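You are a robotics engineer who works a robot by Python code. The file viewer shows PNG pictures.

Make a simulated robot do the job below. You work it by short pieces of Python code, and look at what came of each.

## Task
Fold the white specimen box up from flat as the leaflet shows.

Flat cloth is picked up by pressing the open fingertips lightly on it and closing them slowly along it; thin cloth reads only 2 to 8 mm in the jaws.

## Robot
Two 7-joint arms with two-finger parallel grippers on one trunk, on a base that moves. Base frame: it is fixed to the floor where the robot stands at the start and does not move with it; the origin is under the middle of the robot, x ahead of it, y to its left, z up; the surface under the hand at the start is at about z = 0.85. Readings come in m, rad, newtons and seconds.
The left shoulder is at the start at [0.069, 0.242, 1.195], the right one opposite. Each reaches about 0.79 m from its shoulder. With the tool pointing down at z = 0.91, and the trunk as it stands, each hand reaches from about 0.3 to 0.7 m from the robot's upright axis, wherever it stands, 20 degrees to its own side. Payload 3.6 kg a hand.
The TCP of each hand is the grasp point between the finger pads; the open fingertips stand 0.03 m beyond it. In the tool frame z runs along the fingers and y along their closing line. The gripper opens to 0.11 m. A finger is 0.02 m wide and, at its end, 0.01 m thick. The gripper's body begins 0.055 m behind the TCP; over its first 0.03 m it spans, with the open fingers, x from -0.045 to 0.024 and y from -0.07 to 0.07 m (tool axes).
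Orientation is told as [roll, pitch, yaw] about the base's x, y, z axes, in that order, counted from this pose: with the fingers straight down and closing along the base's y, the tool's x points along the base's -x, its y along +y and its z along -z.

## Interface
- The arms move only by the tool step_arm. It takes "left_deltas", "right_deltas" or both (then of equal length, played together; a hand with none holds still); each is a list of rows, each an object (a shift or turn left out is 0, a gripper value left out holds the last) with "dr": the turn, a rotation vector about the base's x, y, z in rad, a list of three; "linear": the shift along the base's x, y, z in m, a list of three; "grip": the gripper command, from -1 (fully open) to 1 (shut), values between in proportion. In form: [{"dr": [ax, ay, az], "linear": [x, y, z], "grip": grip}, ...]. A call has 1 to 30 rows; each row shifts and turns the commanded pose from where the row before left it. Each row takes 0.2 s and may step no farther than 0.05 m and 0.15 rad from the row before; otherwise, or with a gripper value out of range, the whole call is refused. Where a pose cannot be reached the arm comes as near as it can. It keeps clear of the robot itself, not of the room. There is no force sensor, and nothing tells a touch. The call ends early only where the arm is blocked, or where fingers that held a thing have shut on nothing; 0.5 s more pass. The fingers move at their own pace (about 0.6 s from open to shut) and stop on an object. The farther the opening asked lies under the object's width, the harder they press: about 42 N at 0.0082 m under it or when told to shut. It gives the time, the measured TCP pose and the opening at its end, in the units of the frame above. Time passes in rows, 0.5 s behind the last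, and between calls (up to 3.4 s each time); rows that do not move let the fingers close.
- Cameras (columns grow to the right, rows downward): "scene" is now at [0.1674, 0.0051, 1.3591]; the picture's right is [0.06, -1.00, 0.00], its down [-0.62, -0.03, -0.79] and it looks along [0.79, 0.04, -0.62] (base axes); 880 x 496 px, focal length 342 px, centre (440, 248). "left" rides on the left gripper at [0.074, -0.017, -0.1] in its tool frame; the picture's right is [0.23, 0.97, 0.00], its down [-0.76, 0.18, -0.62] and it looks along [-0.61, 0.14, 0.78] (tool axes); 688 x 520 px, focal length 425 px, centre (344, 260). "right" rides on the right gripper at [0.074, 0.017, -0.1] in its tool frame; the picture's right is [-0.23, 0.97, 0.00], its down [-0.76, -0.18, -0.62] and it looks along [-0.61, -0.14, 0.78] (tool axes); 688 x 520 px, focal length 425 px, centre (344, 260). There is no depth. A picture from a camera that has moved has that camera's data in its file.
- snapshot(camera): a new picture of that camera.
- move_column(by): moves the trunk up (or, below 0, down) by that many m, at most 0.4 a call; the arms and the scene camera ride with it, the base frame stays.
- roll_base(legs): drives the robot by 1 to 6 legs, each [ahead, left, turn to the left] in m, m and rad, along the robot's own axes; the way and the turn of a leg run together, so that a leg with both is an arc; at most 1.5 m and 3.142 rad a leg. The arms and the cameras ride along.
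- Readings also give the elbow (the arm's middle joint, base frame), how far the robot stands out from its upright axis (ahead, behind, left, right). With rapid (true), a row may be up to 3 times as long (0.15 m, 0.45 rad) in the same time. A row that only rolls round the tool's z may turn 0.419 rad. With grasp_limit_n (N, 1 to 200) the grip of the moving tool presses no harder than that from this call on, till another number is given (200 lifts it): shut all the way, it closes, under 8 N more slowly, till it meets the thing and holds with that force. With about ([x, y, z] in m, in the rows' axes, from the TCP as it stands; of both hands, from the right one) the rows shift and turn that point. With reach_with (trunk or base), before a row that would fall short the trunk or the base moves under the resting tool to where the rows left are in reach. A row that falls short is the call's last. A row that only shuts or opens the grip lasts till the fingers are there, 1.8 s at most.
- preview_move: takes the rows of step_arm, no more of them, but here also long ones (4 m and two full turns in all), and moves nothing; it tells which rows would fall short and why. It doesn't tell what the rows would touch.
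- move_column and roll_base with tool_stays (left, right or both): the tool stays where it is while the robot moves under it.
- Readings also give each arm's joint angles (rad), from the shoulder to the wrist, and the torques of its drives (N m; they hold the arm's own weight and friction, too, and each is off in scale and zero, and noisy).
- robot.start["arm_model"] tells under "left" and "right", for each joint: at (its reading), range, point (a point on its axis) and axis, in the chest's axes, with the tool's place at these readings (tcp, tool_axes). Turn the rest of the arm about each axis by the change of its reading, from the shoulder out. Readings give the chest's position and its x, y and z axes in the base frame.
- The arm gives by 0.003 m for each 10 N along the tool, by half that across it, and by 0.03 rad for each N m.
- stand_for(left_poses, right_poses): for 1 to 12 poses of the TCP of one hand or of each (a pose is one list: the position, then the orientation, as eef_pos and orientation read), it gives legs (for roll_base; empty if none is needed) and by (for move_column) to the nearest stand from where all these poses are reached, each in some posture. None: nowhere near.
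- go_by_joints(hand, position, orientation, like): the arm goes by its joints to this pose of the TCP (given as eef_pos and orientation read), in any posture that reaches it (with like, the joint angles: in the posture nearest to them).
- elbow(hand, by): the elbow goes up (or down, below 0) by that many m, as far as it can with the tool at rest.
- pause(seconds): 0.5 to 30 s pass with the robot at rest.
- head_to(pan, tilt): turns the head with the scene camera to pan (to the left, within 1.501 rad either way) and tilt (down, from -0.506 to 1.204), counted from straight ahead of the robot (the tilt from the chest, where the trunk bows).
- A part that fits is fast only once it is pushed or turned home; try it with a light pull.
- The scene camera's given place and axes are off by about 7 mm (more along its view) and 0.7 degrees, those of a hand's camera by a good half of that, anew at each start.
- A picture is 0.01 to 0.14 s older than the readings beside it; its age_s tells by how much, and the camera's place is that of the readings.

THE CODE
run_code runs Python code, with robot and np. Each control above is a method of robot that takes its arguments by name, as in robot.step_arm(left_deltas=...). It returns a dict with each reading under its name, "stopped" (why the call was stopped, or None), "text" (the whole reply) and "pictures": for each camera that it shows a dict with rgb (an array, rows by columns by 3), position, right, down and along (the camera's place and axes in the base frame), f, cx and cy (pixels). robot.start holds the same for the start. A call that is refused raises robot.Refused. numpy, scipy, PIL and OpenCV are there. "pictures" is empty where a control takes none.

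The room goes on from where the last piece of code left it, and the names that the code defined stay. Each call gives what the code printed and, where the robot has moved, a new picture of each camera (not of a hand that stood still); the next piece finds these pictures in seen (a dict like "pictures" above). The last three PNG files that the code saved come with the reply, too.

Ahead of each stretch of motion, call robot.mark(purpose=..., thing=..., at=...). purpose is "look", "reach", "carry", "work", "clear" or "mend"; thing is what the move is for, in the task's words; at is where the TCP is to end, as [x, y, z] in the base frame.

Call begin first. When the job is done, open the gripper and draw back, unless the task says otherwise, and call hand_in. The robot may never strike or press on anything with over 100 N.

Request:
begin()

```text
The code runs in /workdir/runs/start0.
t: 0.0
left_eef_pos: [0.4322, 0.1964, 1.079]
left_orientation: [0.001, 0.001, 0.002]
left_opening: 0.1099
left_joint angles: [1.866, 0.827, -1.511, 2.007, 2.443, -2.075, 1.895]
left_joint torques: [16.57, -0.44, 9.73, -0.66, 0.07, 0.1, -0.03]
left_elbow: [0.2992, 0.4515, 1.2351]
right_eef_pos: [0.4735, -0.1768, 1.1098]
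right_orientation: [0.0, -0.001, -0.001]
right_opening: 0.1101
right_joint angles: [2.117, 0.681, -1.772, 1.782, -1.864, 1.906, -2.686]
right_joint torques: [13.06, -1.25, 9.17, -2.41, -0.09, 0.05, -0.09]
right_elbow: [0.3099, -0.4169, 1.2912]
trunk travel left (down, up): [-0.311, 0.452]
robot x, y, heading: [-0.0033, 0.0005, -0.005]
stands out: [0.529, 0.279, 0.515, 0.485]
chest position: [0.0501, -0.0004, 1.1973]
chest axes: [[0.9904, 0.0, -0.1385], [0.0, 1.0, 0.0], [0.1385, 0.0, 0.9904]]
head pan, tilt: [0.056, 0.663]
at 0 s; pictures: scene, right, left
```

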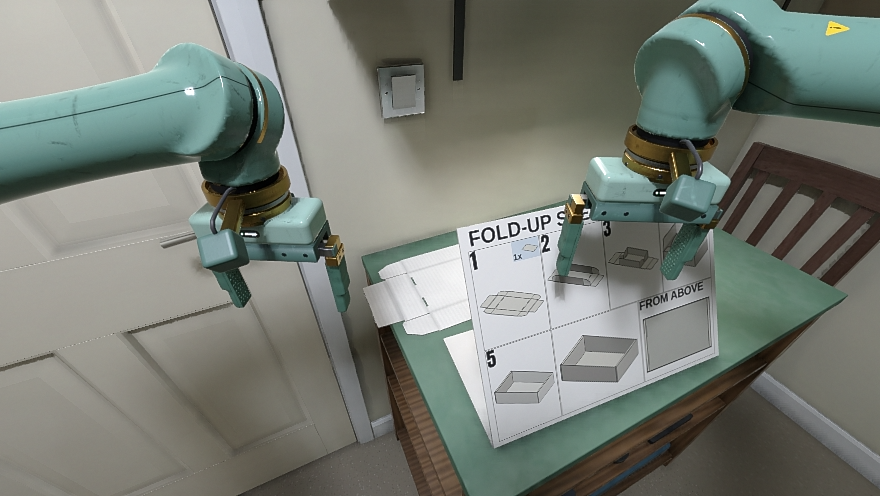

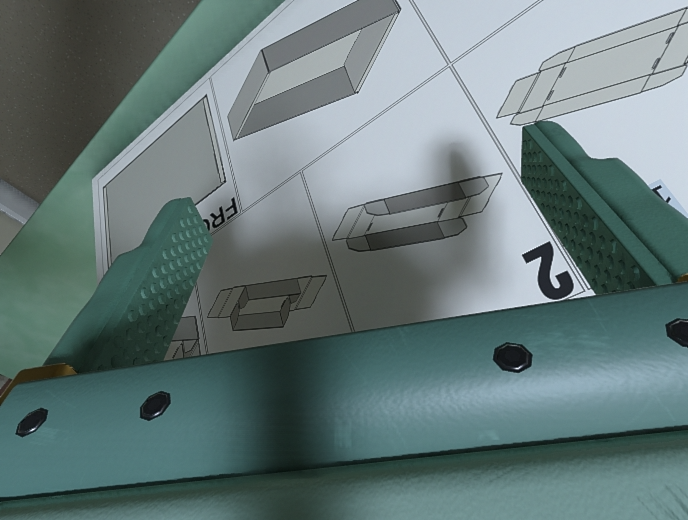

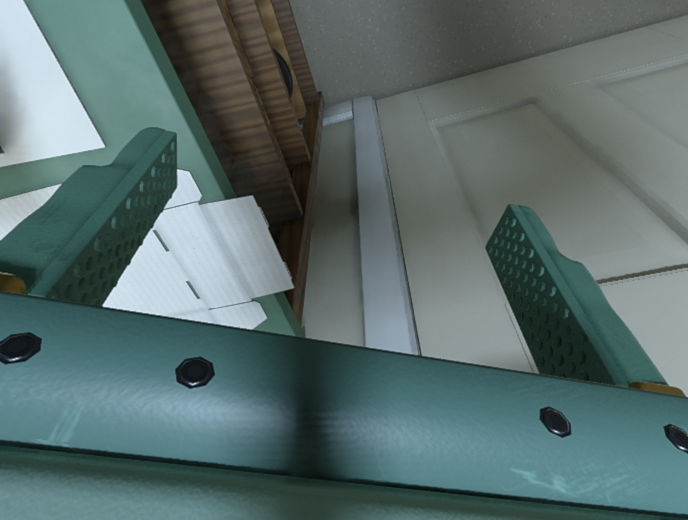

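```python
from PIL import Image
import cv2, json
print(robot.start.keys())
print(robot.start['text'])
p=robot.start['pictures']
for k in p:
    print(k,{a:(b if a!='rgb' else b.shape) for a,b in p[k].items()})
im=Image.fromarray(p['scene']['rgb'])
im.crop((340,180,760,470)).resize((1680,1160),Image.LANCZOS).save('a.png')
Image.fromarray(p['right']['rgb']).rotate(180).resize((1376,1040),Image.LANCZOS).save('b.png')
print(json.dumps(robot.start['arm_model'],default=lambda x:np.asarray(x).tolist()))
print([m for m in dir(robot) if not m.startswith('_')])
```

```text
dict_keys(['stopped', 'text', 't', 'left_eef_pos', 'left_orientation', 'left_opening', 'left_joint angles', 'left_joint torques', 'left_elbow', 'right_eef_pos', 'right_orientation', 'right_opening', 'right_joint angles', 'right_joint torques', 'right_elbow', 'trunk travel left (down, up)', 'robot x, y, heading', 'stands out', 'chest position', 'chest axes', 'head pan, tilt', 'pictures', 'arm_model'])
t: 0.0
left_eef_pos: [0.4322, 0.1964, 1.079]
left_orientation: [0.001, 0.001, 0.002]
left_opening: 0.1099
left_joint angles: [1.866, 0.827, -1.511, 2.007, 2.443, -2.075, 1.895]
left_joint torques: [16.57, -0.44, 9.73, -0.66, 0.07, 0.1, -0.03]
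left_elbow: [0.2992, 0.4515, 1.2351]
right_eef_pos: [0.4735, -0.1768, 1.1098]
right_orientation: [0.0, -0.001, -0.001]
right_opening: 0.1101
right_joint angles: [2.117, 0.681, -1.772, 1.782, -1.864, 1.906, -2.686]
right_joint torques: [13.06, -1.25, 9.17, -2.41, -0.09, 0.05, -0.09]
right_elbow: [0.3099, -0.4169, 1.2912]
trunk travel left (down, up): [-0.311, 0.452]
robot x, y, heading: [-0.0033, 0.0005, -0.005]
stands out: [0.529, 0.279, 0.515, 0.485]
chest position: [0.0501, -0.0004, 1.1973]
chest axes: [[0.9904, 0.0, -0.1385], [0.0, 1.0, 0.0], [0.1385, 0.0, 0.9904]]
head pan, tilt: [0.056, 0.663]
scene {'position': array([0.1674, 0.0051, 1.3591]), 'right': array([ 0.055 , -0.9985,  0.    ]), 'down': array([-0.6158, -0.0339, -0.7872]), 'along': array([ 0.786 ,  0.0433, -0.6168]), 'f': 342.2, 'cx': 440.0, 'cy': 248.0, 'age_s': 0.031, 'rgb': (496, 880, 3)}
right {'position': array([ 0.4018, -0.1596,  1.2098]), 'right': array([ 2.268e-01,  9.739e-01, -1.000e-04]), 'down': array([ 0.7627, -0.1776,  0.6219]), 'along': array([ 0.6057, -0.1412, -0.783 ]), 'f': 425.4, 'cx': 344.0, 'cy': 260.0, 'age_s': 0.042, 'rgb': (520, 688, 3)}
left {'position': array([0.3584, 0.1802, 1.1808]), 'right': array([-2.272e-01,  9.738e-01,  2.000e-04]), 'down': array([0.7611, 0.1775, 0.6239]), 'along': array([ 0.6075,  0.1419, -0.7815]), 'f': 425.4, 'cx': 344.0, 'cy': 260.0, 'age_s': 0.044, 'rgb': (520, 688, 3)}
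{"left": {"at": [1.86541, 0.82764, -1.51198, 2.00678, 2.44329, -2.07432, 1.89525], "range": [[-1.15192, 2.96706], [-0.40143, 2.56563], [-2.56563, 2.56563], [0.03491, 2.51327], [-2.86234, 2.86234], [-2.86234, 2.86234], [-3.00197, 3.00197]], "point": [[0.0193, 0.1737, 0.0002], [0.0193, 0.2417, 0.0002], [0.0799, 0.3106, 0.0186], [0.2413, 0.4517, 0.0695], [0.299, 0.3778, 0.0929], [0.3673, 0.197, 0.1246], [0.3749, 0.197, 0.0701]], "axis": [[0.0, -1.0, 0.0], [-0.2909, 0.0, 0.9568], [-0.6474, -0.7363, -0.1968], [0.3318, -0.0397, -0.9425], [-0.3486, 0.9232, -0.1617], [-0.8824, 0.2753, 0.3815], [-0.1387, 0.0001, 0.9903]], "slides": [false, false, false, false, false, false, false], "tcp": [0.3936, 0.197, -0.0636], "tool_axes": [[-0.9903, -0.001, -0.1387], [-0.0009, 1.0, -0.0002], [0.1387, -0.0001, -0.9903]]}, "right": {"at": [2.11656, 0.68155, -1.77099, 1.78233, -1.86454, 1.90555, -2.68676], "range": [[-1.15192, 2.96706], [-0.40143, 2.56563], [-2.56563, 2.56563], [0.03491, 2.51327], [-2.86234, 2.86234], [-2.86234, 2.86234], [-3.00197, 3.00197]], "point": [[0.0193, -0.1737, 0.0002], [0.0193, -0.2417, 0.0002], [0.0814, -0.3007, 0.038], [0.2447, -0.4161, 0.1305], [0.3115, -0.3486, 0.1487], [0.405, -0.177, 0.1609], [0.4126, -0.177, 0.1065]], "axis": [[0.0, -1.0, 0.0], [0.5195, 0.0, -0.8545], [0.6636, -0.63, 0.4034], [-0.4021, 0.1544, 0.9025], [0.4774, 0.8764, 0.0627], [-0.3079, 0.7777, -0.5481], [0.1383, -0.0001, -0.9904]], "slides": [false, false, false, false, false, false, false], "tcp": [0.4313, -0.177, -0.0272], "tool_axes": [[-0.9904, -0.0004, -0.1383], [-0.0004, 1.0, -0.0002], [0.1383, -0.0001, -0.9904]]}}
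['Refused', 'start']
at 0 s; pictures: a.png, b.png
```

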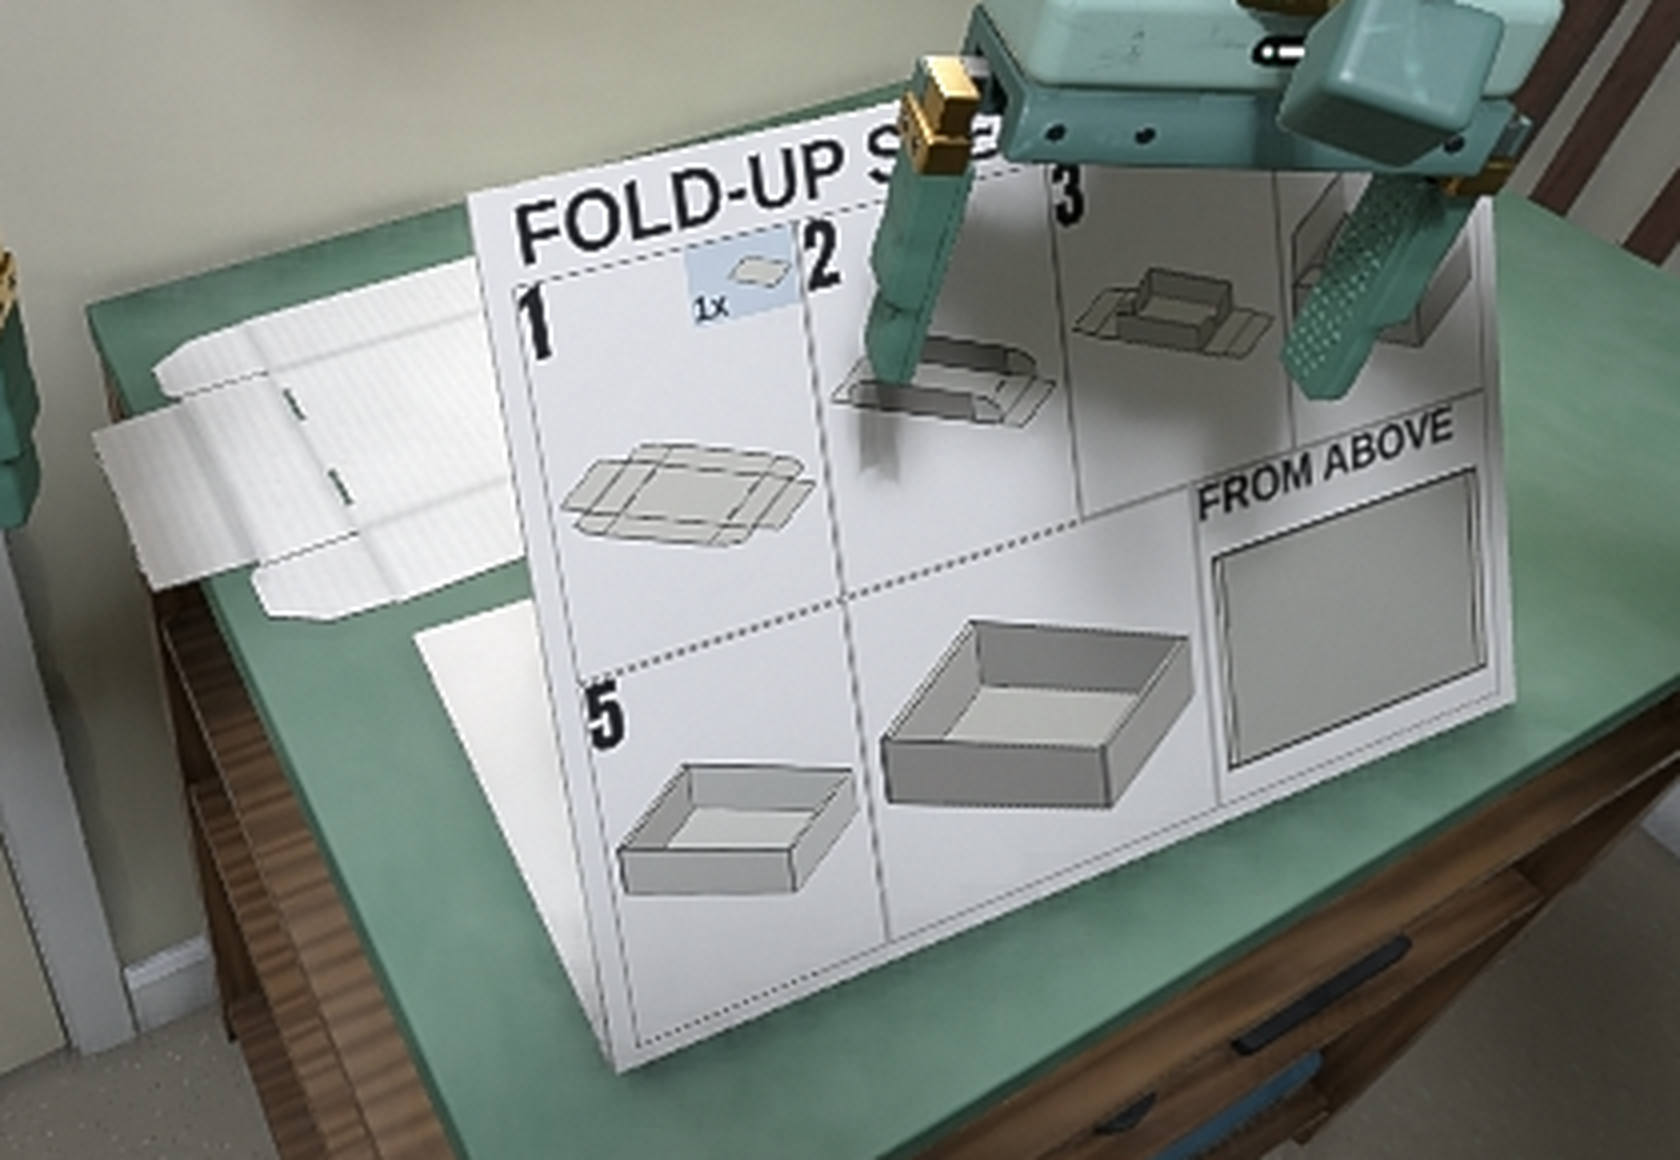

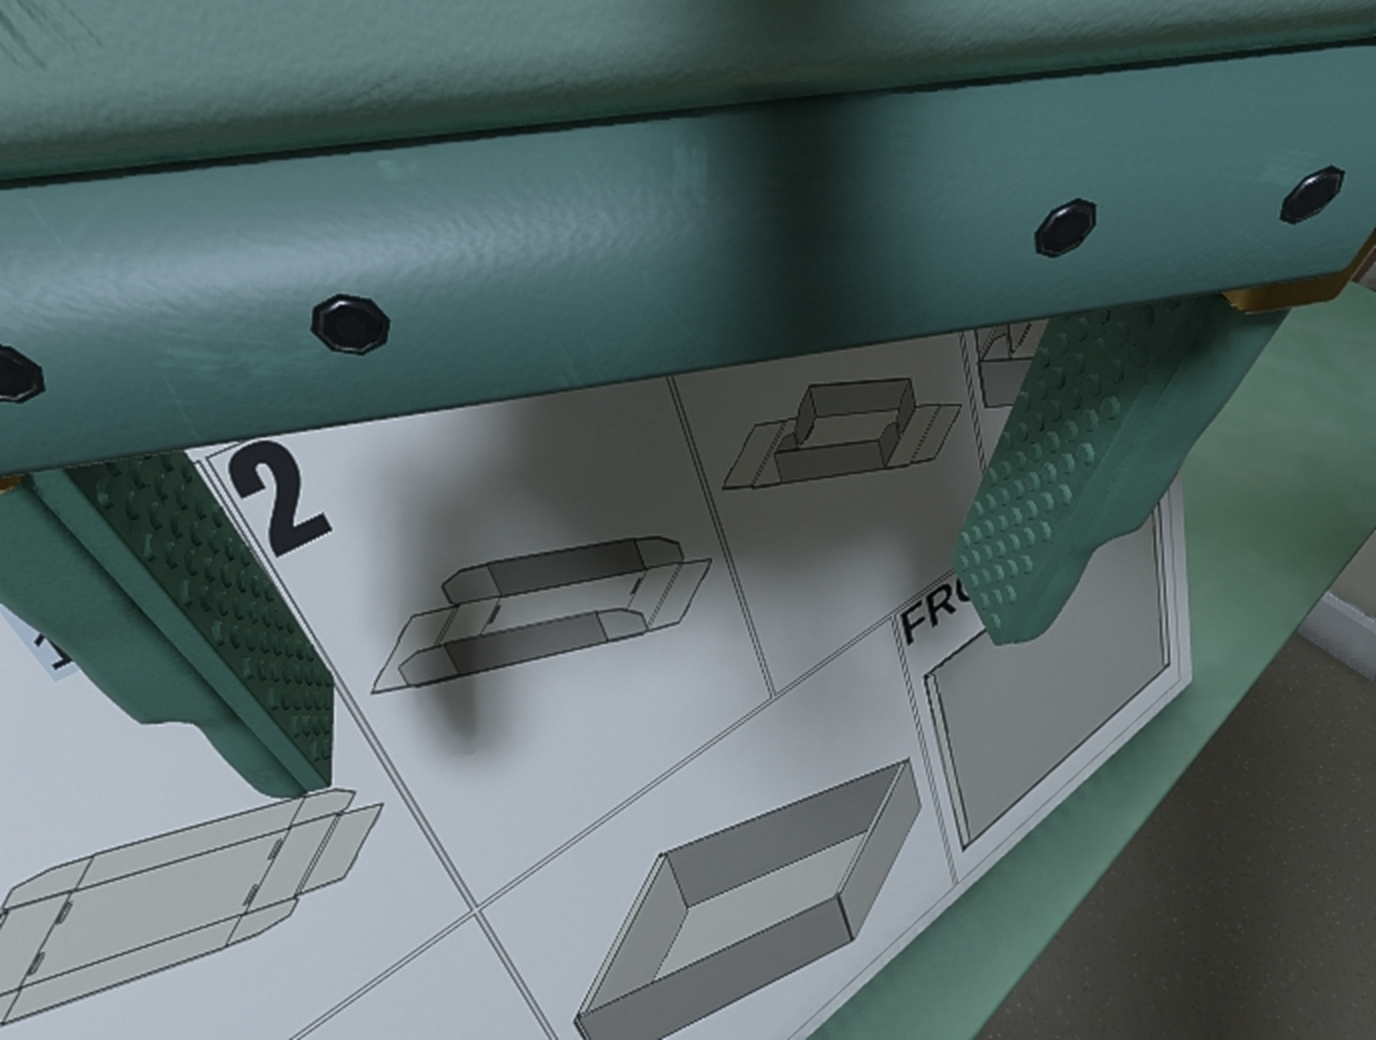

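```python
np.set_printoptions(precision=4,suppress=True,linewidth=160)
def ray(c,u,v):
    d=np.array(c['along'])+np.array(c['right'])*(u-c['cx'])/c['f']+np.array(c['down'])*(v-c['cy'])/c['f']
    return np.array(c['position']),d/np.linalg.norm(d)
def onz(c,u,v,z=0.85):
    o,d=ray(c,u,v); return o+d*(z-o[2])/d[2]
def proj(c,P):
    d=np.array(P)-np.array(c['position'])
    z=d@np.array(c['along'])
    return np.stack([c['cx']+c['f']*(d@np.array(c['right']))/z,c['cy']+c['f']*(d@np.array(c['down']))/z],-1)
def tri(*obs):
    A=np.zeros((3,3));b=np.zeros(3);R=[]
    for c,u,v in obs:
        o,d=ray(c,u,v);M=np.eye(3)-np.outer(d,d);A+=M;b+=M@o;R.append((o,M))
    P=np.linalg.solve(A,b)
    return P,[round(float(np.linalg.norm(M@(P-o))),4) for o,M in R]
S0=p['scene'];L0=p['left'];R0=p['right']
def z4(x,y): return 340+x/4,180+y/4
for n,(u,v) in dict(tab_backleft=z4(88,305),tab_left2=z4(468,1158),tab_front1=z4(880,1158),tab_frontright=(847,295),tab_right=(722,231),tab_back=z4(900,80),
   leaf_fl=z4(618,1072),leaf_fr=z4(1515,700),leaf_bl=z4(414,636),
   flap1=z4(95,434),flap2=z4(155,590),slot1=z4(294,404),slot2=z4(341,487),c1=z4(268,373),c2=z4(358,533),w1=z4(243,322),w2=z4(397,602)).items():
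    print(n,onz(S0,u,v))
print(tri((S0,*z4(294,404)),(L0,193,290)))
print(tri((S0,*z4(341,487)),(L0,161,240)))
print(tri((S0,*z4(414,636)),(L0,105,147)))
print(tri((S0,*z4(1515,700)),(R0,93,179)))
print(tri((S0,*z4(843,598)),(R0,450,64)))
Image.fromarray(L0['rgb']).rotate(180).resize((1376,1040),Image.LANCZOS).save('b.png')
Image.fromarray(S0['rgb']).resize((1760,992),Image.LANCZOS).save('a.png')
```

```text
tab_backleft [0.7749 0.2214 0.85  ]
tab_left2 [ 0.3437 -0.0077  0.85  ]
tab_front1 [ 0.3512 -0.1435  0.85  ]
tab_frontright [ 0.7059 -0.8018  0.85  ]
tab_right [ 0.927  -0.6804  0.85  ]
tab_back [ 1.0647 -0.3133  0.85  ]
leaf_fl [ 0.373 -0.059  0.85 ]
leaf_fr [ 0.5439 -0.4555  0.85  ]
leaf_bl [0.5512 0.0199 0.85  ]
flap1 [0.67   0.1928 0.85  ]
flap2 [0.5704 0.1414 0.85  ]
slot1 [0.6983 0.0913 0.85  ]
slot2 [0.6397 0.0608 0.85  ]
c1 [0.722  0.1085 0.85  ]
c2 [0.6101 0.0499 0.85  ]
w1 [0.7645 0.1286 0.85  ]
w2 [0.5697 0.0287 0.85  ]
(array([0.7009, 0.0922, 0.8439]), [0.0026, 0.0026])
(array([0.6382, 0.0614, 0.8469]), [0.0032, 0.0032])
(array([0.5475, 0.0207, 0.8502]), [0.0029, 0.0029])
(array([ 0.5192, -0.416 ,  0.8829]), [0.0077, 0.0077])
(array([ 0.4628, -0.1238,  0.9982]), [0.0006, 0.0006])
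at 0 s; pictures: b.png, a.png
```

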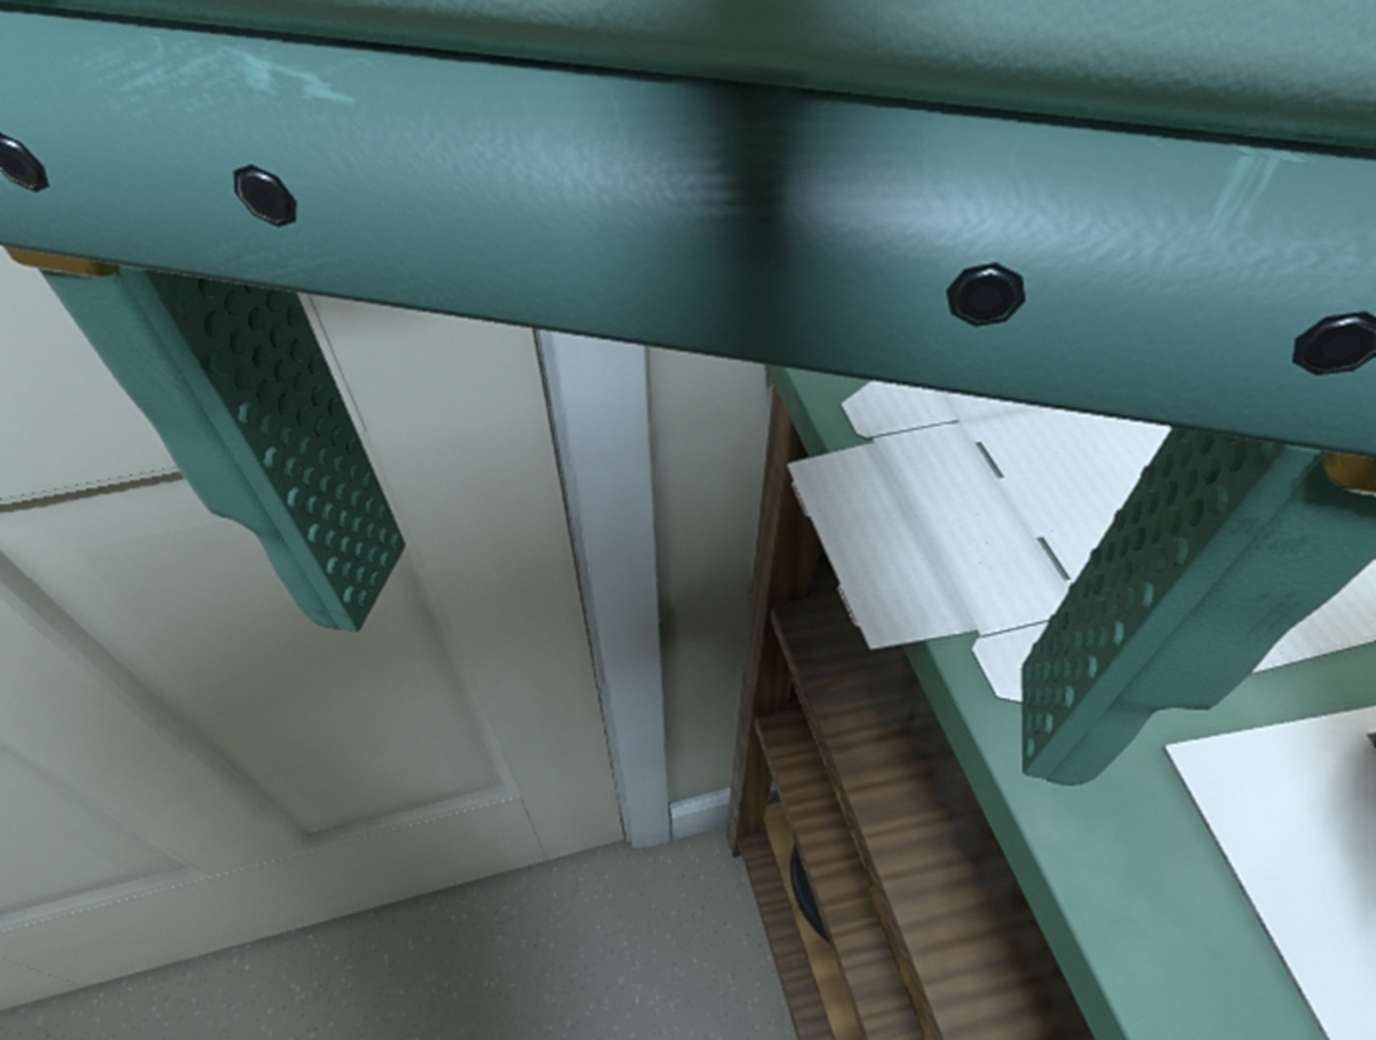

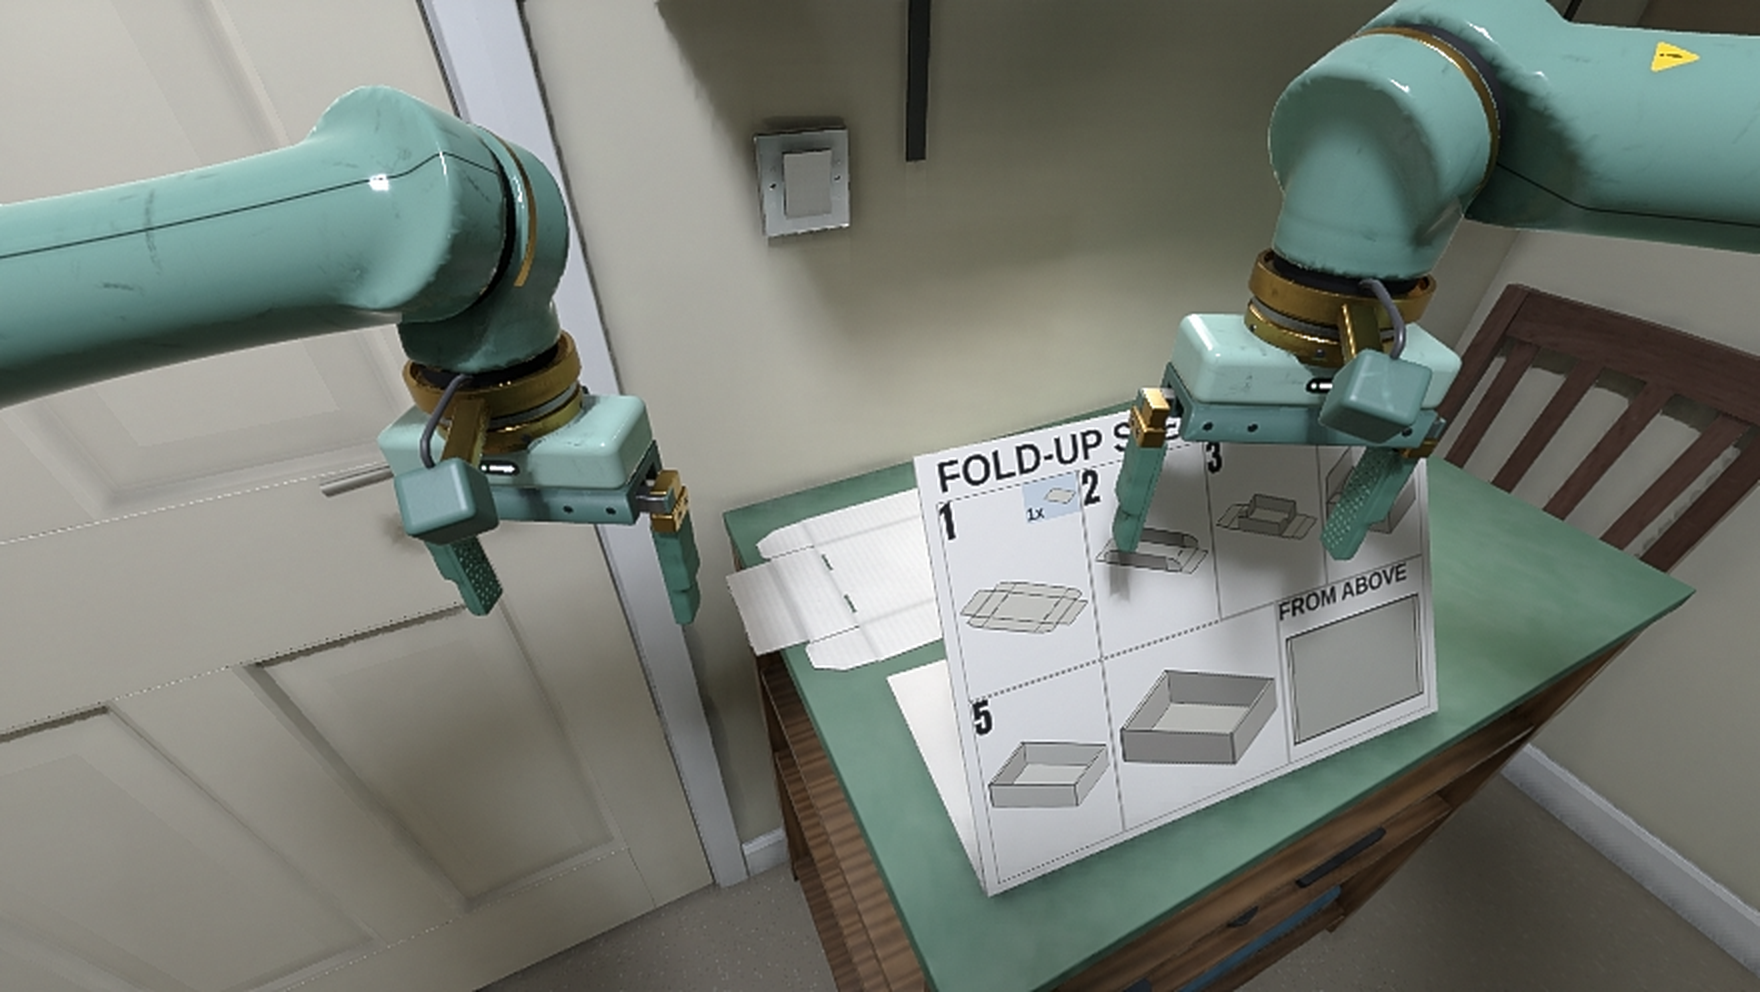

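```python
th=np.radians(28.1)
eA=np.array([np.cos(th),np.sin(th),0]); eB=np.array([np.sin(th),-np.cos(th),0])
O=np.array([0.292,-0.035,0])
def T(P): 
    d=np.array(P)-O; return np.array([d@eB,d@eA,d[2]])
for n,(c,u,v) in dict(sk1=(S0,375,437),sk2=(S0,392,432),arch=(S0,361,443),door=(S0,250,492),l1=(L0,324,102),l2=(L0,375,97),l3=(L0,686,16),r1=(S0,752,387),r2=(S0,878,484),leg=(L0,320,93)).items():
    P=onz(c,u,v,0);print(n,P,T(P))
for P in [[0.7749,0.2214,.85],[0.7059,-0.8018,.85],[0.927,-0.6804,.85],[1.0647,-0.3133,.85],[0.373,-0.059,.85],[0.5439,-0.4555,.85],[0.5512,0.0199,.85],[0.67,0.1928,.85],[0.5704,0.1414,.85],[0.722,0.1085,.85],[0.6101,0.0499,.85],[0.7645,0.1286,.85],[0.5697,0.0287,.85],[0,0,0]]:
    print(P,T(P))
robot.mark(purpose="look",thing="floor beside the table",at=[0.4322,0.1964,1.079])
r=robot.head_to(pan=1.1,tilt=0.7)
s=robot.snapshot(camera='scene');S1=s['pictures']['scene']
print(r['text'])
```

```text
sk1 [0.7302 0.282  0.    ] [-0.0732  0.5358  0.    ]
sk2 [0.7517 0.2209 0.    ] [-0.0092  0.5261  0.    ]
arch [0.7062 0.3298 0.    ] [-0.1266  0.5372  0.    ]
door [0.5324 0.6667 0.    ] [-0.5058  0.5426  0.    ]
l1 [0.7494 0.2154 0.    ] [-0.0054  0.5214  0.    ]
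l2 [0.7047 0.3478 0.    ] [-0.1433  0.5444  0.    ]
l3 [0.3463 1.0332 0.    ] [-0.9168  0.551   0.    ]
r1 [ 1.0178 -1.2732  0.    ] [1.4341 0.0571 0.    ]
r2 [ 0.6733 -1.4693  0.    ] [ 1.4449 -0.3392  0.    ]
leg [0.7283 0.2001 0.    ] [-0.0019  0.4956  0.    ]
[0.7749, 0.2214, 0.85] [0.0013 0.5467 0.85  ]
[0.7059, -0.8018, 0.85] [0.8714 0.0039 0.85  ]
[0.927, -0.6804, 0.85] [0.8684 0.2562 0.85  ]
[1.0647, -0.3133, 0.85] [0.6094 0.5505 0.85  ]
[0.373, -0.059, 0.85] [0.0593 0.0601 0.85  ]
[0.5439, -0.4555, 0.85] [0.4896 0.0241 0.85  ]
[0.5512, 0.0199, 0.85] [0.0737 0.2545 0.85  ]
[0.67, 0.1928, 0.85] [-0.0229  0.4407  0.85  ]
[0.5704, 0.1414, 0.85] [-0.0245  0.3287  0.85  ]
[0.722, 0.1085, 0.85] [0.0759 0.4469 0.85  ]
[0.6101, 0.0499, 0.85] [0.0749 0.3206 0.85  ]
[0.7645, 0.1286, 0.85] [0.0782 0.4939 0.85  ]
[0.5697, 0.0287, 0.85] [0.0746 0.275  0.85  ]
[0, 0, 0] [-0.1684 -0.2411  0.    ]
t: 1.7
left_eef_pos: [0.4322, 0.1964, 1.079]
left_orientation: [0.001, 0.001, 0.002]
left_opening: 0.1099
left_joint angles: [1.866, 0.827, -1.511, 2.007, 2.443, -2.075, 1.895]
left_joint torques: [16.02, -0.27, 9.55, -1.22, 0.09, 0.09, 0.0]
left_elbow: [0.2992, 0.4515, 1.2351]
right_eef_pos: [0.4735, -0.1768, 1.1098]
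right_orientation: [0.0, -0.001, -0.001]
right_opening: 0.1101
right_joint angles: [2.117, 0.681, -1.772, 1.782, -1.864, 1.906, -2.686]
right_joint torques: [13.13, -1.05, 9.27, -2.35, -0.1, 0.07, -0.07]
right_elbow: [0.3099, -0.4169, 1.2912]
trunk travel left (down, up): [-0.311, 0.452]
robot x, y, heading: [-0.0033, 0.0005, -0.005]
stands out: [0.529, 0.279, 0.515, 0.485]
chest position: [0.0501, -0.0004, 1.1973]
chest axes: [[0.9904, 0.0, -0.1385], [0.0, 1.0, 0.0], [0.1385, 0.0, 0.9904]]
head pan, tilt: [1.101, 0.698]
at 2 s; pictures: scene
```

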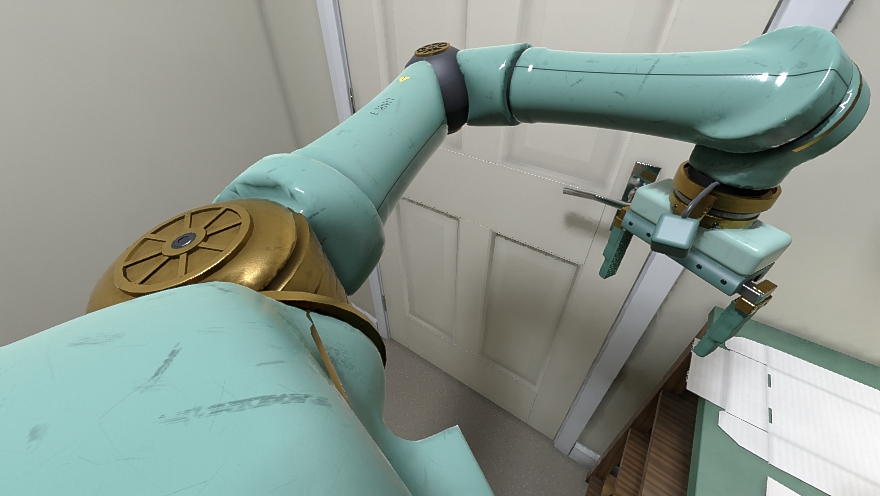

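```python
def B(p): return O+eB*p[0]+eA*p[1]+np.array([0,0,p[2]])
def onY(c,u,v,Y):
    o,d=ray(c,u,v); return T(o+d*(Y-(o-O)@eA)/(d@eA))
def onX(c,u,v,X):
    o,d=ray(c,u,v); return T(o+d*(X-(o-O)@eB)/(d@eB))
print('switch',onY(S0,402,90,0.555),'bracket',onY(S0,458,80,0.555),'handle',onY(S0,162,244,0.5),T(tri((S0,162,244),(S1,564,191))[0]),onY(S1,640,185,0.55))
print('leaf top left',onX(S0,457,229,0.069),'top right',onX(S0,712,224,0.5))
for z in (0.85,0.95): print('chair',T(onz(S0,755,143,z)),T(onz(S0,879,180,z)))
robot.mark(purpose="look",thing="shelf above the table",at=[0.4322,0.1964,1.079])
r=robot.head_to(pan=0.25,tilt=0.1)
s=robot.snapshot(camera='scene');S2=s['pictures']['scene']
pv=robot.preview_move(left_deltas=[{'linear':[0,0,0.05]}]);print(pv)
```

```text
switch [0.1288 0.555  1.1985] bracket [0.2453 0.555  1.2051] handle [-0.3173  0.5     1.0213] [-0.3181  0.5019  1.0196] [-0.2025  0.55    1.0471]
leaf top left [0.069  0.2105 1.1204] top right [0.5    0.1407 1.0476]
chair [1.597  0.5833 0.85  ] [1.6166 0.2228 0.85  ]
chair [1.2648 0.4509 0.95  ] [1.2806 0.1611 0.95  ]
{'stopped': None, 'text': 'every row is in reach', 'every row is in reach': '', 'pictures': {}}
at 3 s; pictures: scene
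```

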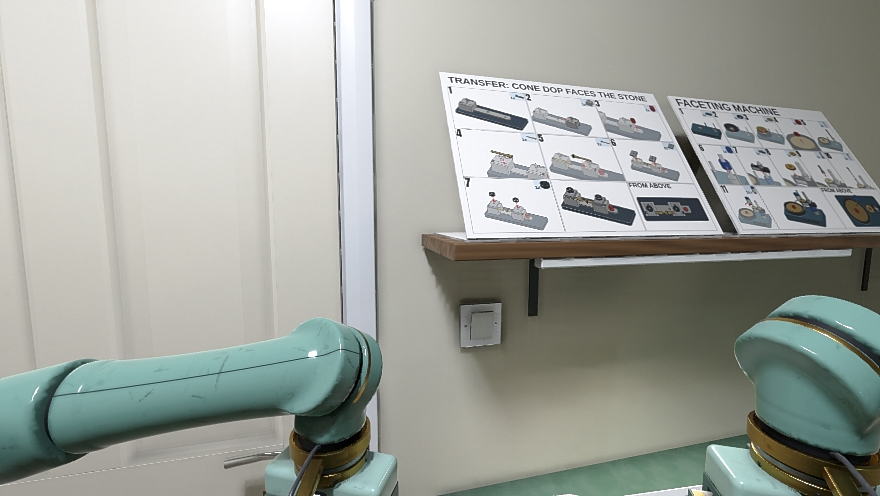

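```python
print(S2['position'])
a=onY(S2,422,235,0.555);b=onY(S2,422,247,0.555);print(a,b)
print(onX(S2,455,243,a[0]),onX(S2,455,261,a[0]), onY(S2,480,325,0.555),T(tri((S2,480,325),(S0,402,90))[0]))
print('lamp',onY(S2,540,264,0.37),'door frame',onY(S2,377,300,0.54),onY(S2,343,300,0.54))
from scipy.spatial.transform import Rotation as Rot
AM=robot.start['arm_model']
def fk(h,q):
    m=AM[h];R=np.eye(3);t=np.zeros(3);pts=[];axs=[]
    for i in range(7):
        p_=R@np.array(m['point'][i])+t;a=R@np.array(m['axis'][i]);a/=np.linalg.norm(a)
        pts.append(p_);axs.append(a)
        Ri=Rot.from_rotvec(a*(q[i]-m['at'][i])).as_matrix()
        R=Ri@R;t=Ri@(t-p_)+p_
    return R@np.array(m['tcp'])+t,R@np.array(m['tool_axes']).T,np.array(pts),np.array(axs)
st=robot.start
C=np.array(st['chest position']);CA=np.array(st['chest axes']).T
for h in('left','right'):
    P,R,pts,axs=fk(h,st[h+'_joint angles']);print(C+CA@P,CA@R,C+pts@CA.T)
Image.fromarray(S0['rgb']).crop((140,20,400,330)).resize((1040,1240),Image.LANCZOS).save('a.png')
Image.fromarray(S1['rgb']).crop((570,10,880,496)).resize((930,1458),Image.LANCZOS).save('b.png')
```

```text
[0.1718 0.0248 1.4152]
[0.0106 0.555  1.3759] [0.0104 0.555  1.3532]
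[0.0106 0.3332 1.379 ] [0.0106 0.3329 1.3562] [0.1285 0.555  1.1924] [0.1091 0.5007 1.2117]
lamp [0.1511 0.37   1.3422] door frame [-0.0759  0.54    1.26  ] [-0.1351  0.54    1.2636]
[0.4313 0.1964 1.0803] [[-1.      0.0006  0.002 ]
 [ 0.0005  1.      0.0001]
 [-0.002   0.0001 -1.    ]] [[0.0692 0.1733 1.1948]
 [0.0692 0.2413 1.1948]
 [0.1318 0.3102 1.2047]
 [0.2988 0.4512 1.2329]
 [0.3591 0.3772 1.2482]
 [0.4309 0.1963 1.2703]
 [0.431  0.1964 1.2153]]
[ 0.4734 -0.1774  1.1105] [[-1.      0.0007 -0.0012]
 [ 0.0007  1.     -0.0009]
 [ 0.0012 -0.0009 -1.    ]] [[ 0.0692 -0.1741  1.1948]
 [ 0.0692 -0.2421  1.1948]
 [ 0.136  -0.3011  1.2237]
 [ 0.3106 -0.4164  1.2928]
 [ 0.3793 -0.3489  1.3015]
 [ 0.4736 -0.1773  1.3005]
 [ 0.4735 -0.1773  1.2455]]
at 3 s; pictures: a.png, b.png
```

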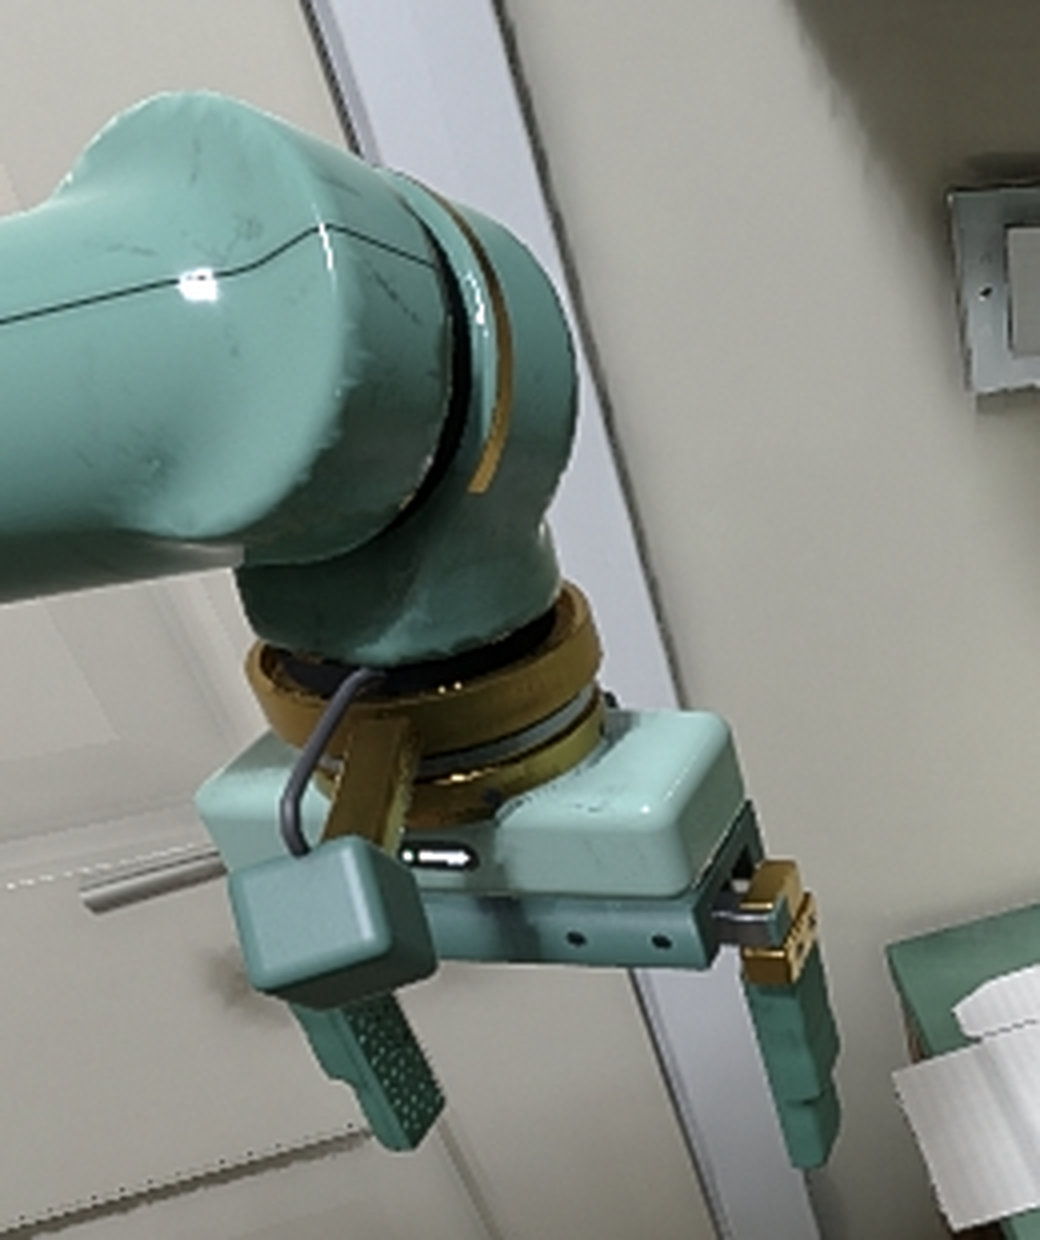

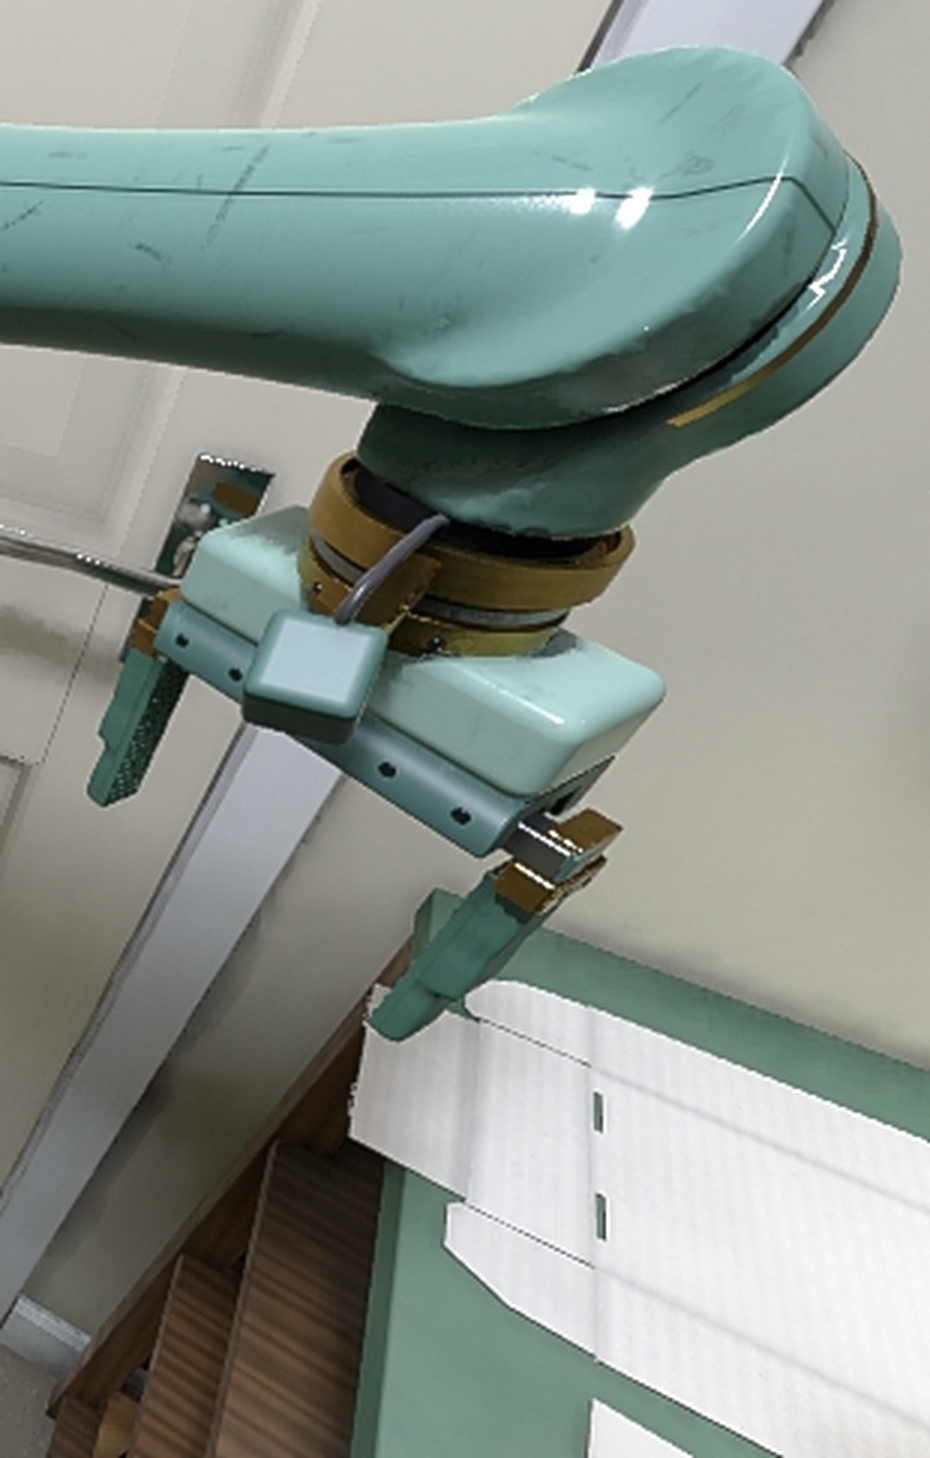

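```python
robot.mark(purpose="look",thing="floor in front of the table's free end",at=[0.4322,0.1964,1.079])
r=robot.head_to(pan=-1.5,tilt=0.55)
s=robot.snapshot(camera='scene');S3=s['pictures']['scene']
Image.fromarray(S3['rgb']).resize((1760,992),Image.LANCZOS).save('a.png')
```

```text
at 5 s; pictures: scene, a.png
```

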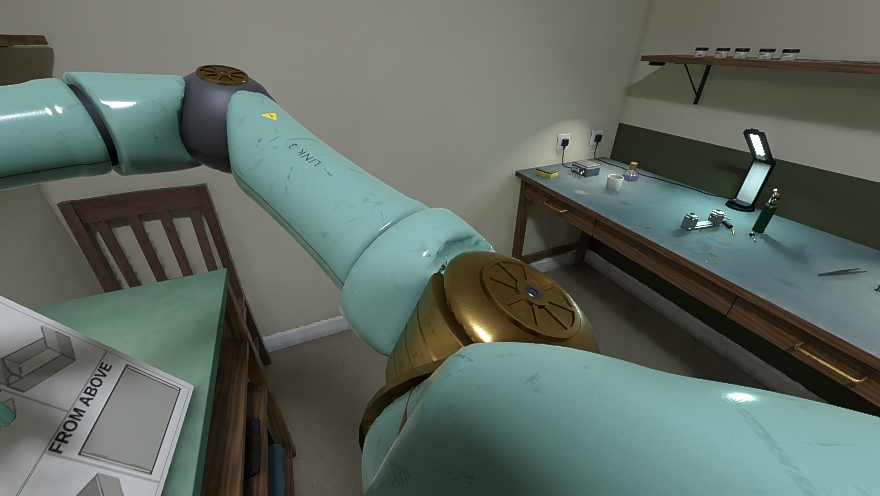

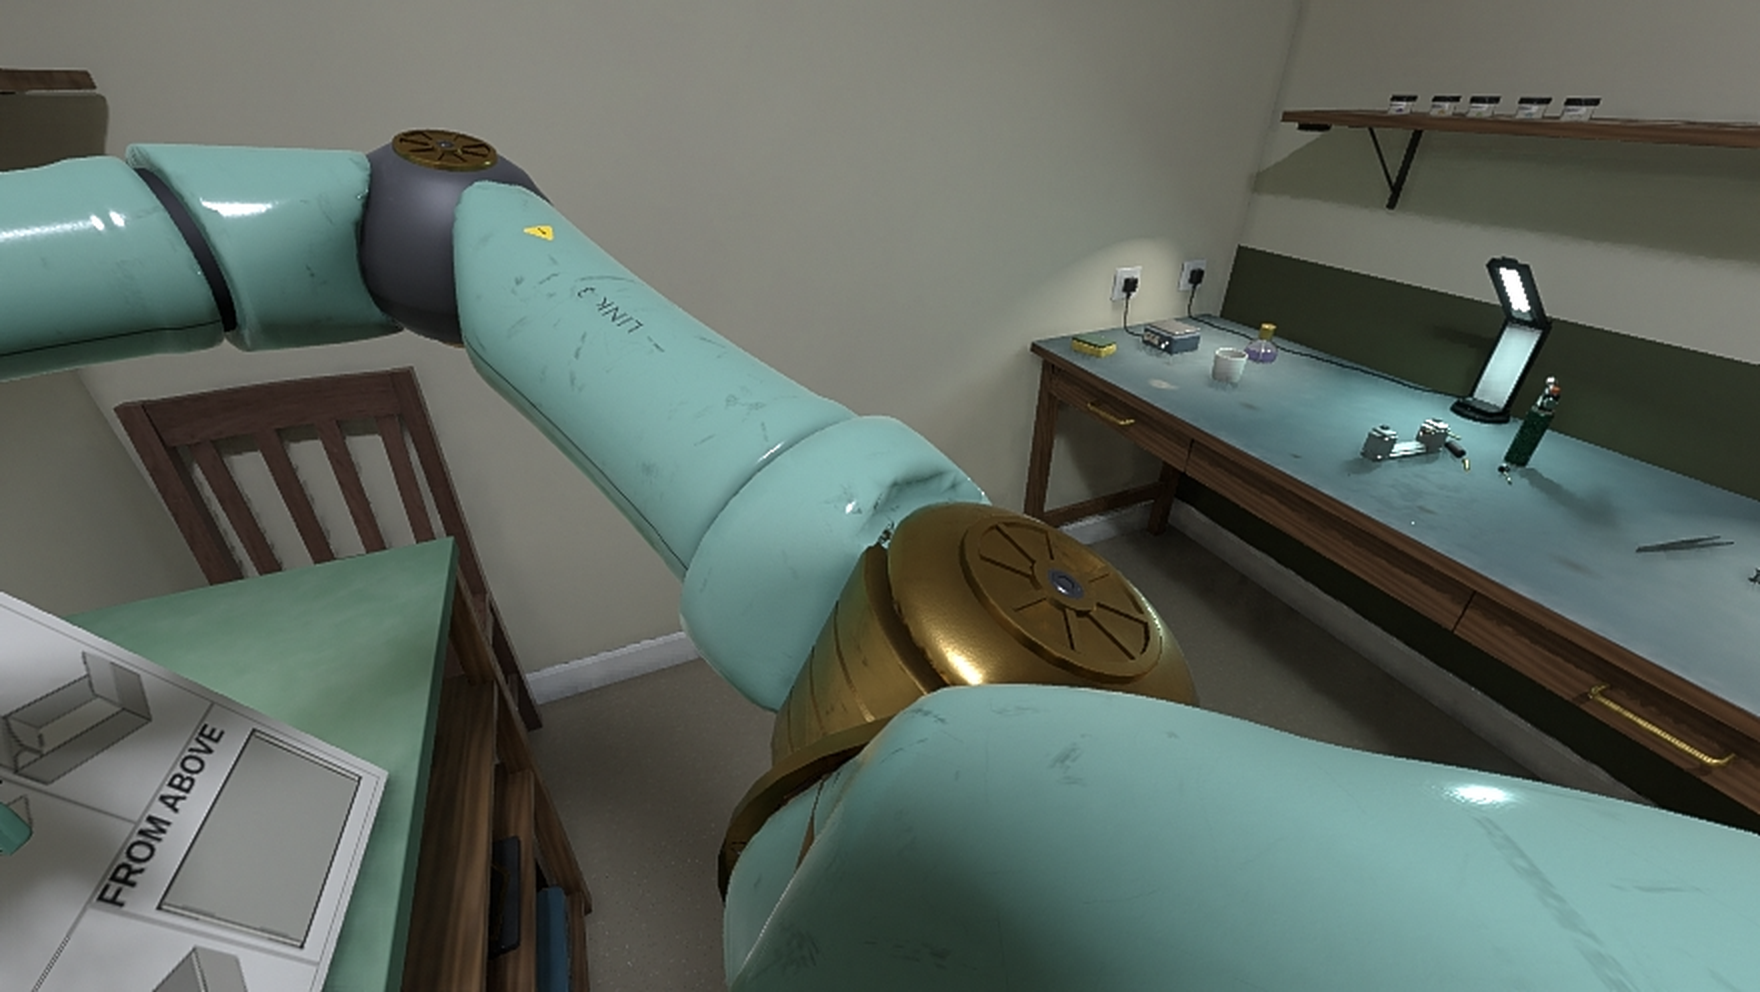

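```python
print('leg back',T(onz(S3,579,267,0)),'skirt',T(onz(S3,268,352,0)),T(onz(S3,350,329,0)),T(onz(S3,720,365,0)),'chair leg',T(onz(S3,268,364,0)),'cab leg',T(onz(S3,295,456,0)))
a=onX(S3,516,172,1.43);print('bench corner',a)
print(T(onz(S3,879,363,a[2])))
print('table corner',T(onz(S3,226,269)),T(tri((S3,226,269),(S0,847,295))[0]),'leaf',T(onz(S3,194,387)),'right edge',T(onz(S3,32,308)),'front',T(onz(S3,193,495)))
print('chair top',onX(S3,207,184,1.38),onX(S3,58,203,1.38))
def rect(c,x0,x1,y0,y1,z,res=0.0004,grid=0.02):
    xs=np.arange(x0,x1,res);ys=np.arange(y1,y0,-res)
    X,Y=np.meshgrid(xs,ys)
    P=O+X[...,None]*eB+Y[...,None]*eA+np.array([0,0,z])
    uv=proj(c,P).astype(np.float32)-0.5
    im=cv2.remap(np.ascontiguousarray(c['rgb']),uv[...,0],uv[...,1],cv2.INTER_CUBIC)
    for x in np.arange(np.ceil(x0/grid-1e-6)*grid,x1,grid):
        for y in np.arange(np.ceil(y0/grid-1e-6)*grid,y1,grid):
            cv2.drawMarker(im,(int(round((x-x0)/res)),int(round((y1-y)/res))),(255,0,0),cv2.MARKER_CROSS,5,1)
        cv2.putText(im,'%d'%round(x*1000),(int((x-x0)/res)-12,12),0,0.4,(255,255,0),1)
    for y in np.arange(np.ceil(y0/grid-1e-6)*grid,y1,grid):
        cv2.putText(im,'%d'%round(y*1000),(0,int((y1-y)/res)+4),0,0.4,(255,255,0),1)
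    return im
Image.fromarray(rect(S1,-0.06,0.30,0.22,0.58,0.852)).save('a.png')
Image.fromarray(rect(L0,-0.06,0.30,0.22,0.58,0.852)).save('b.png')
# rectify the leaflet
src=np.float32([[457,229],[494.5,448],[719,355]])
Pbl=B([0.0593,0.0601,0.85]);Pbr=B([0.4896,0.0241,0.85]);Ptl=B([0.071,0.212,1.117])
U,V=np.meshgrid(np.linspace(0,1,1400),np.linspace(1,0,990))
P=Pbl+U[...,None]*(Pbr-Pbl)+V[...,None]*(Ptl-Pbl)
uv=proj(S3,P).astype(np.float32)
Image.fromarray(cv2.remap(np.ascontiguousarray(S3['rgb']),uv[...,0],uv[...,1],cv2.INTER_CUBIC)).save('c.png')
```

```text
leg back [ 1.368  -1.9092  0.    ] skirt [1.4219 0.0974 0.    ] [ 1.4152 -0.3188  0.    ] [ 0.4332 -1.9335  0.    ] chair leg [1.3396 0.0985 0.    ] cab leg [0.8238 0.0095 0.    ]
bench corner [ 1.43   -1.319   0.7514]
[ 0.0306 -1.3214  0.7514]
table corner [0.8615 0.0015 0.85  ] [0.865  0.0028 0.8507] leaf [0.4792 0.0232 0.85  ] right edge [0.8657 0.3893 0.85  ] front [ 0.287  -0.0012  0.85  ]
chair top [1.38   0.0809 0.9169] [1.38   0.4977 0.9171]
at 5 s; pictures: a.png, b.png, c.png
```

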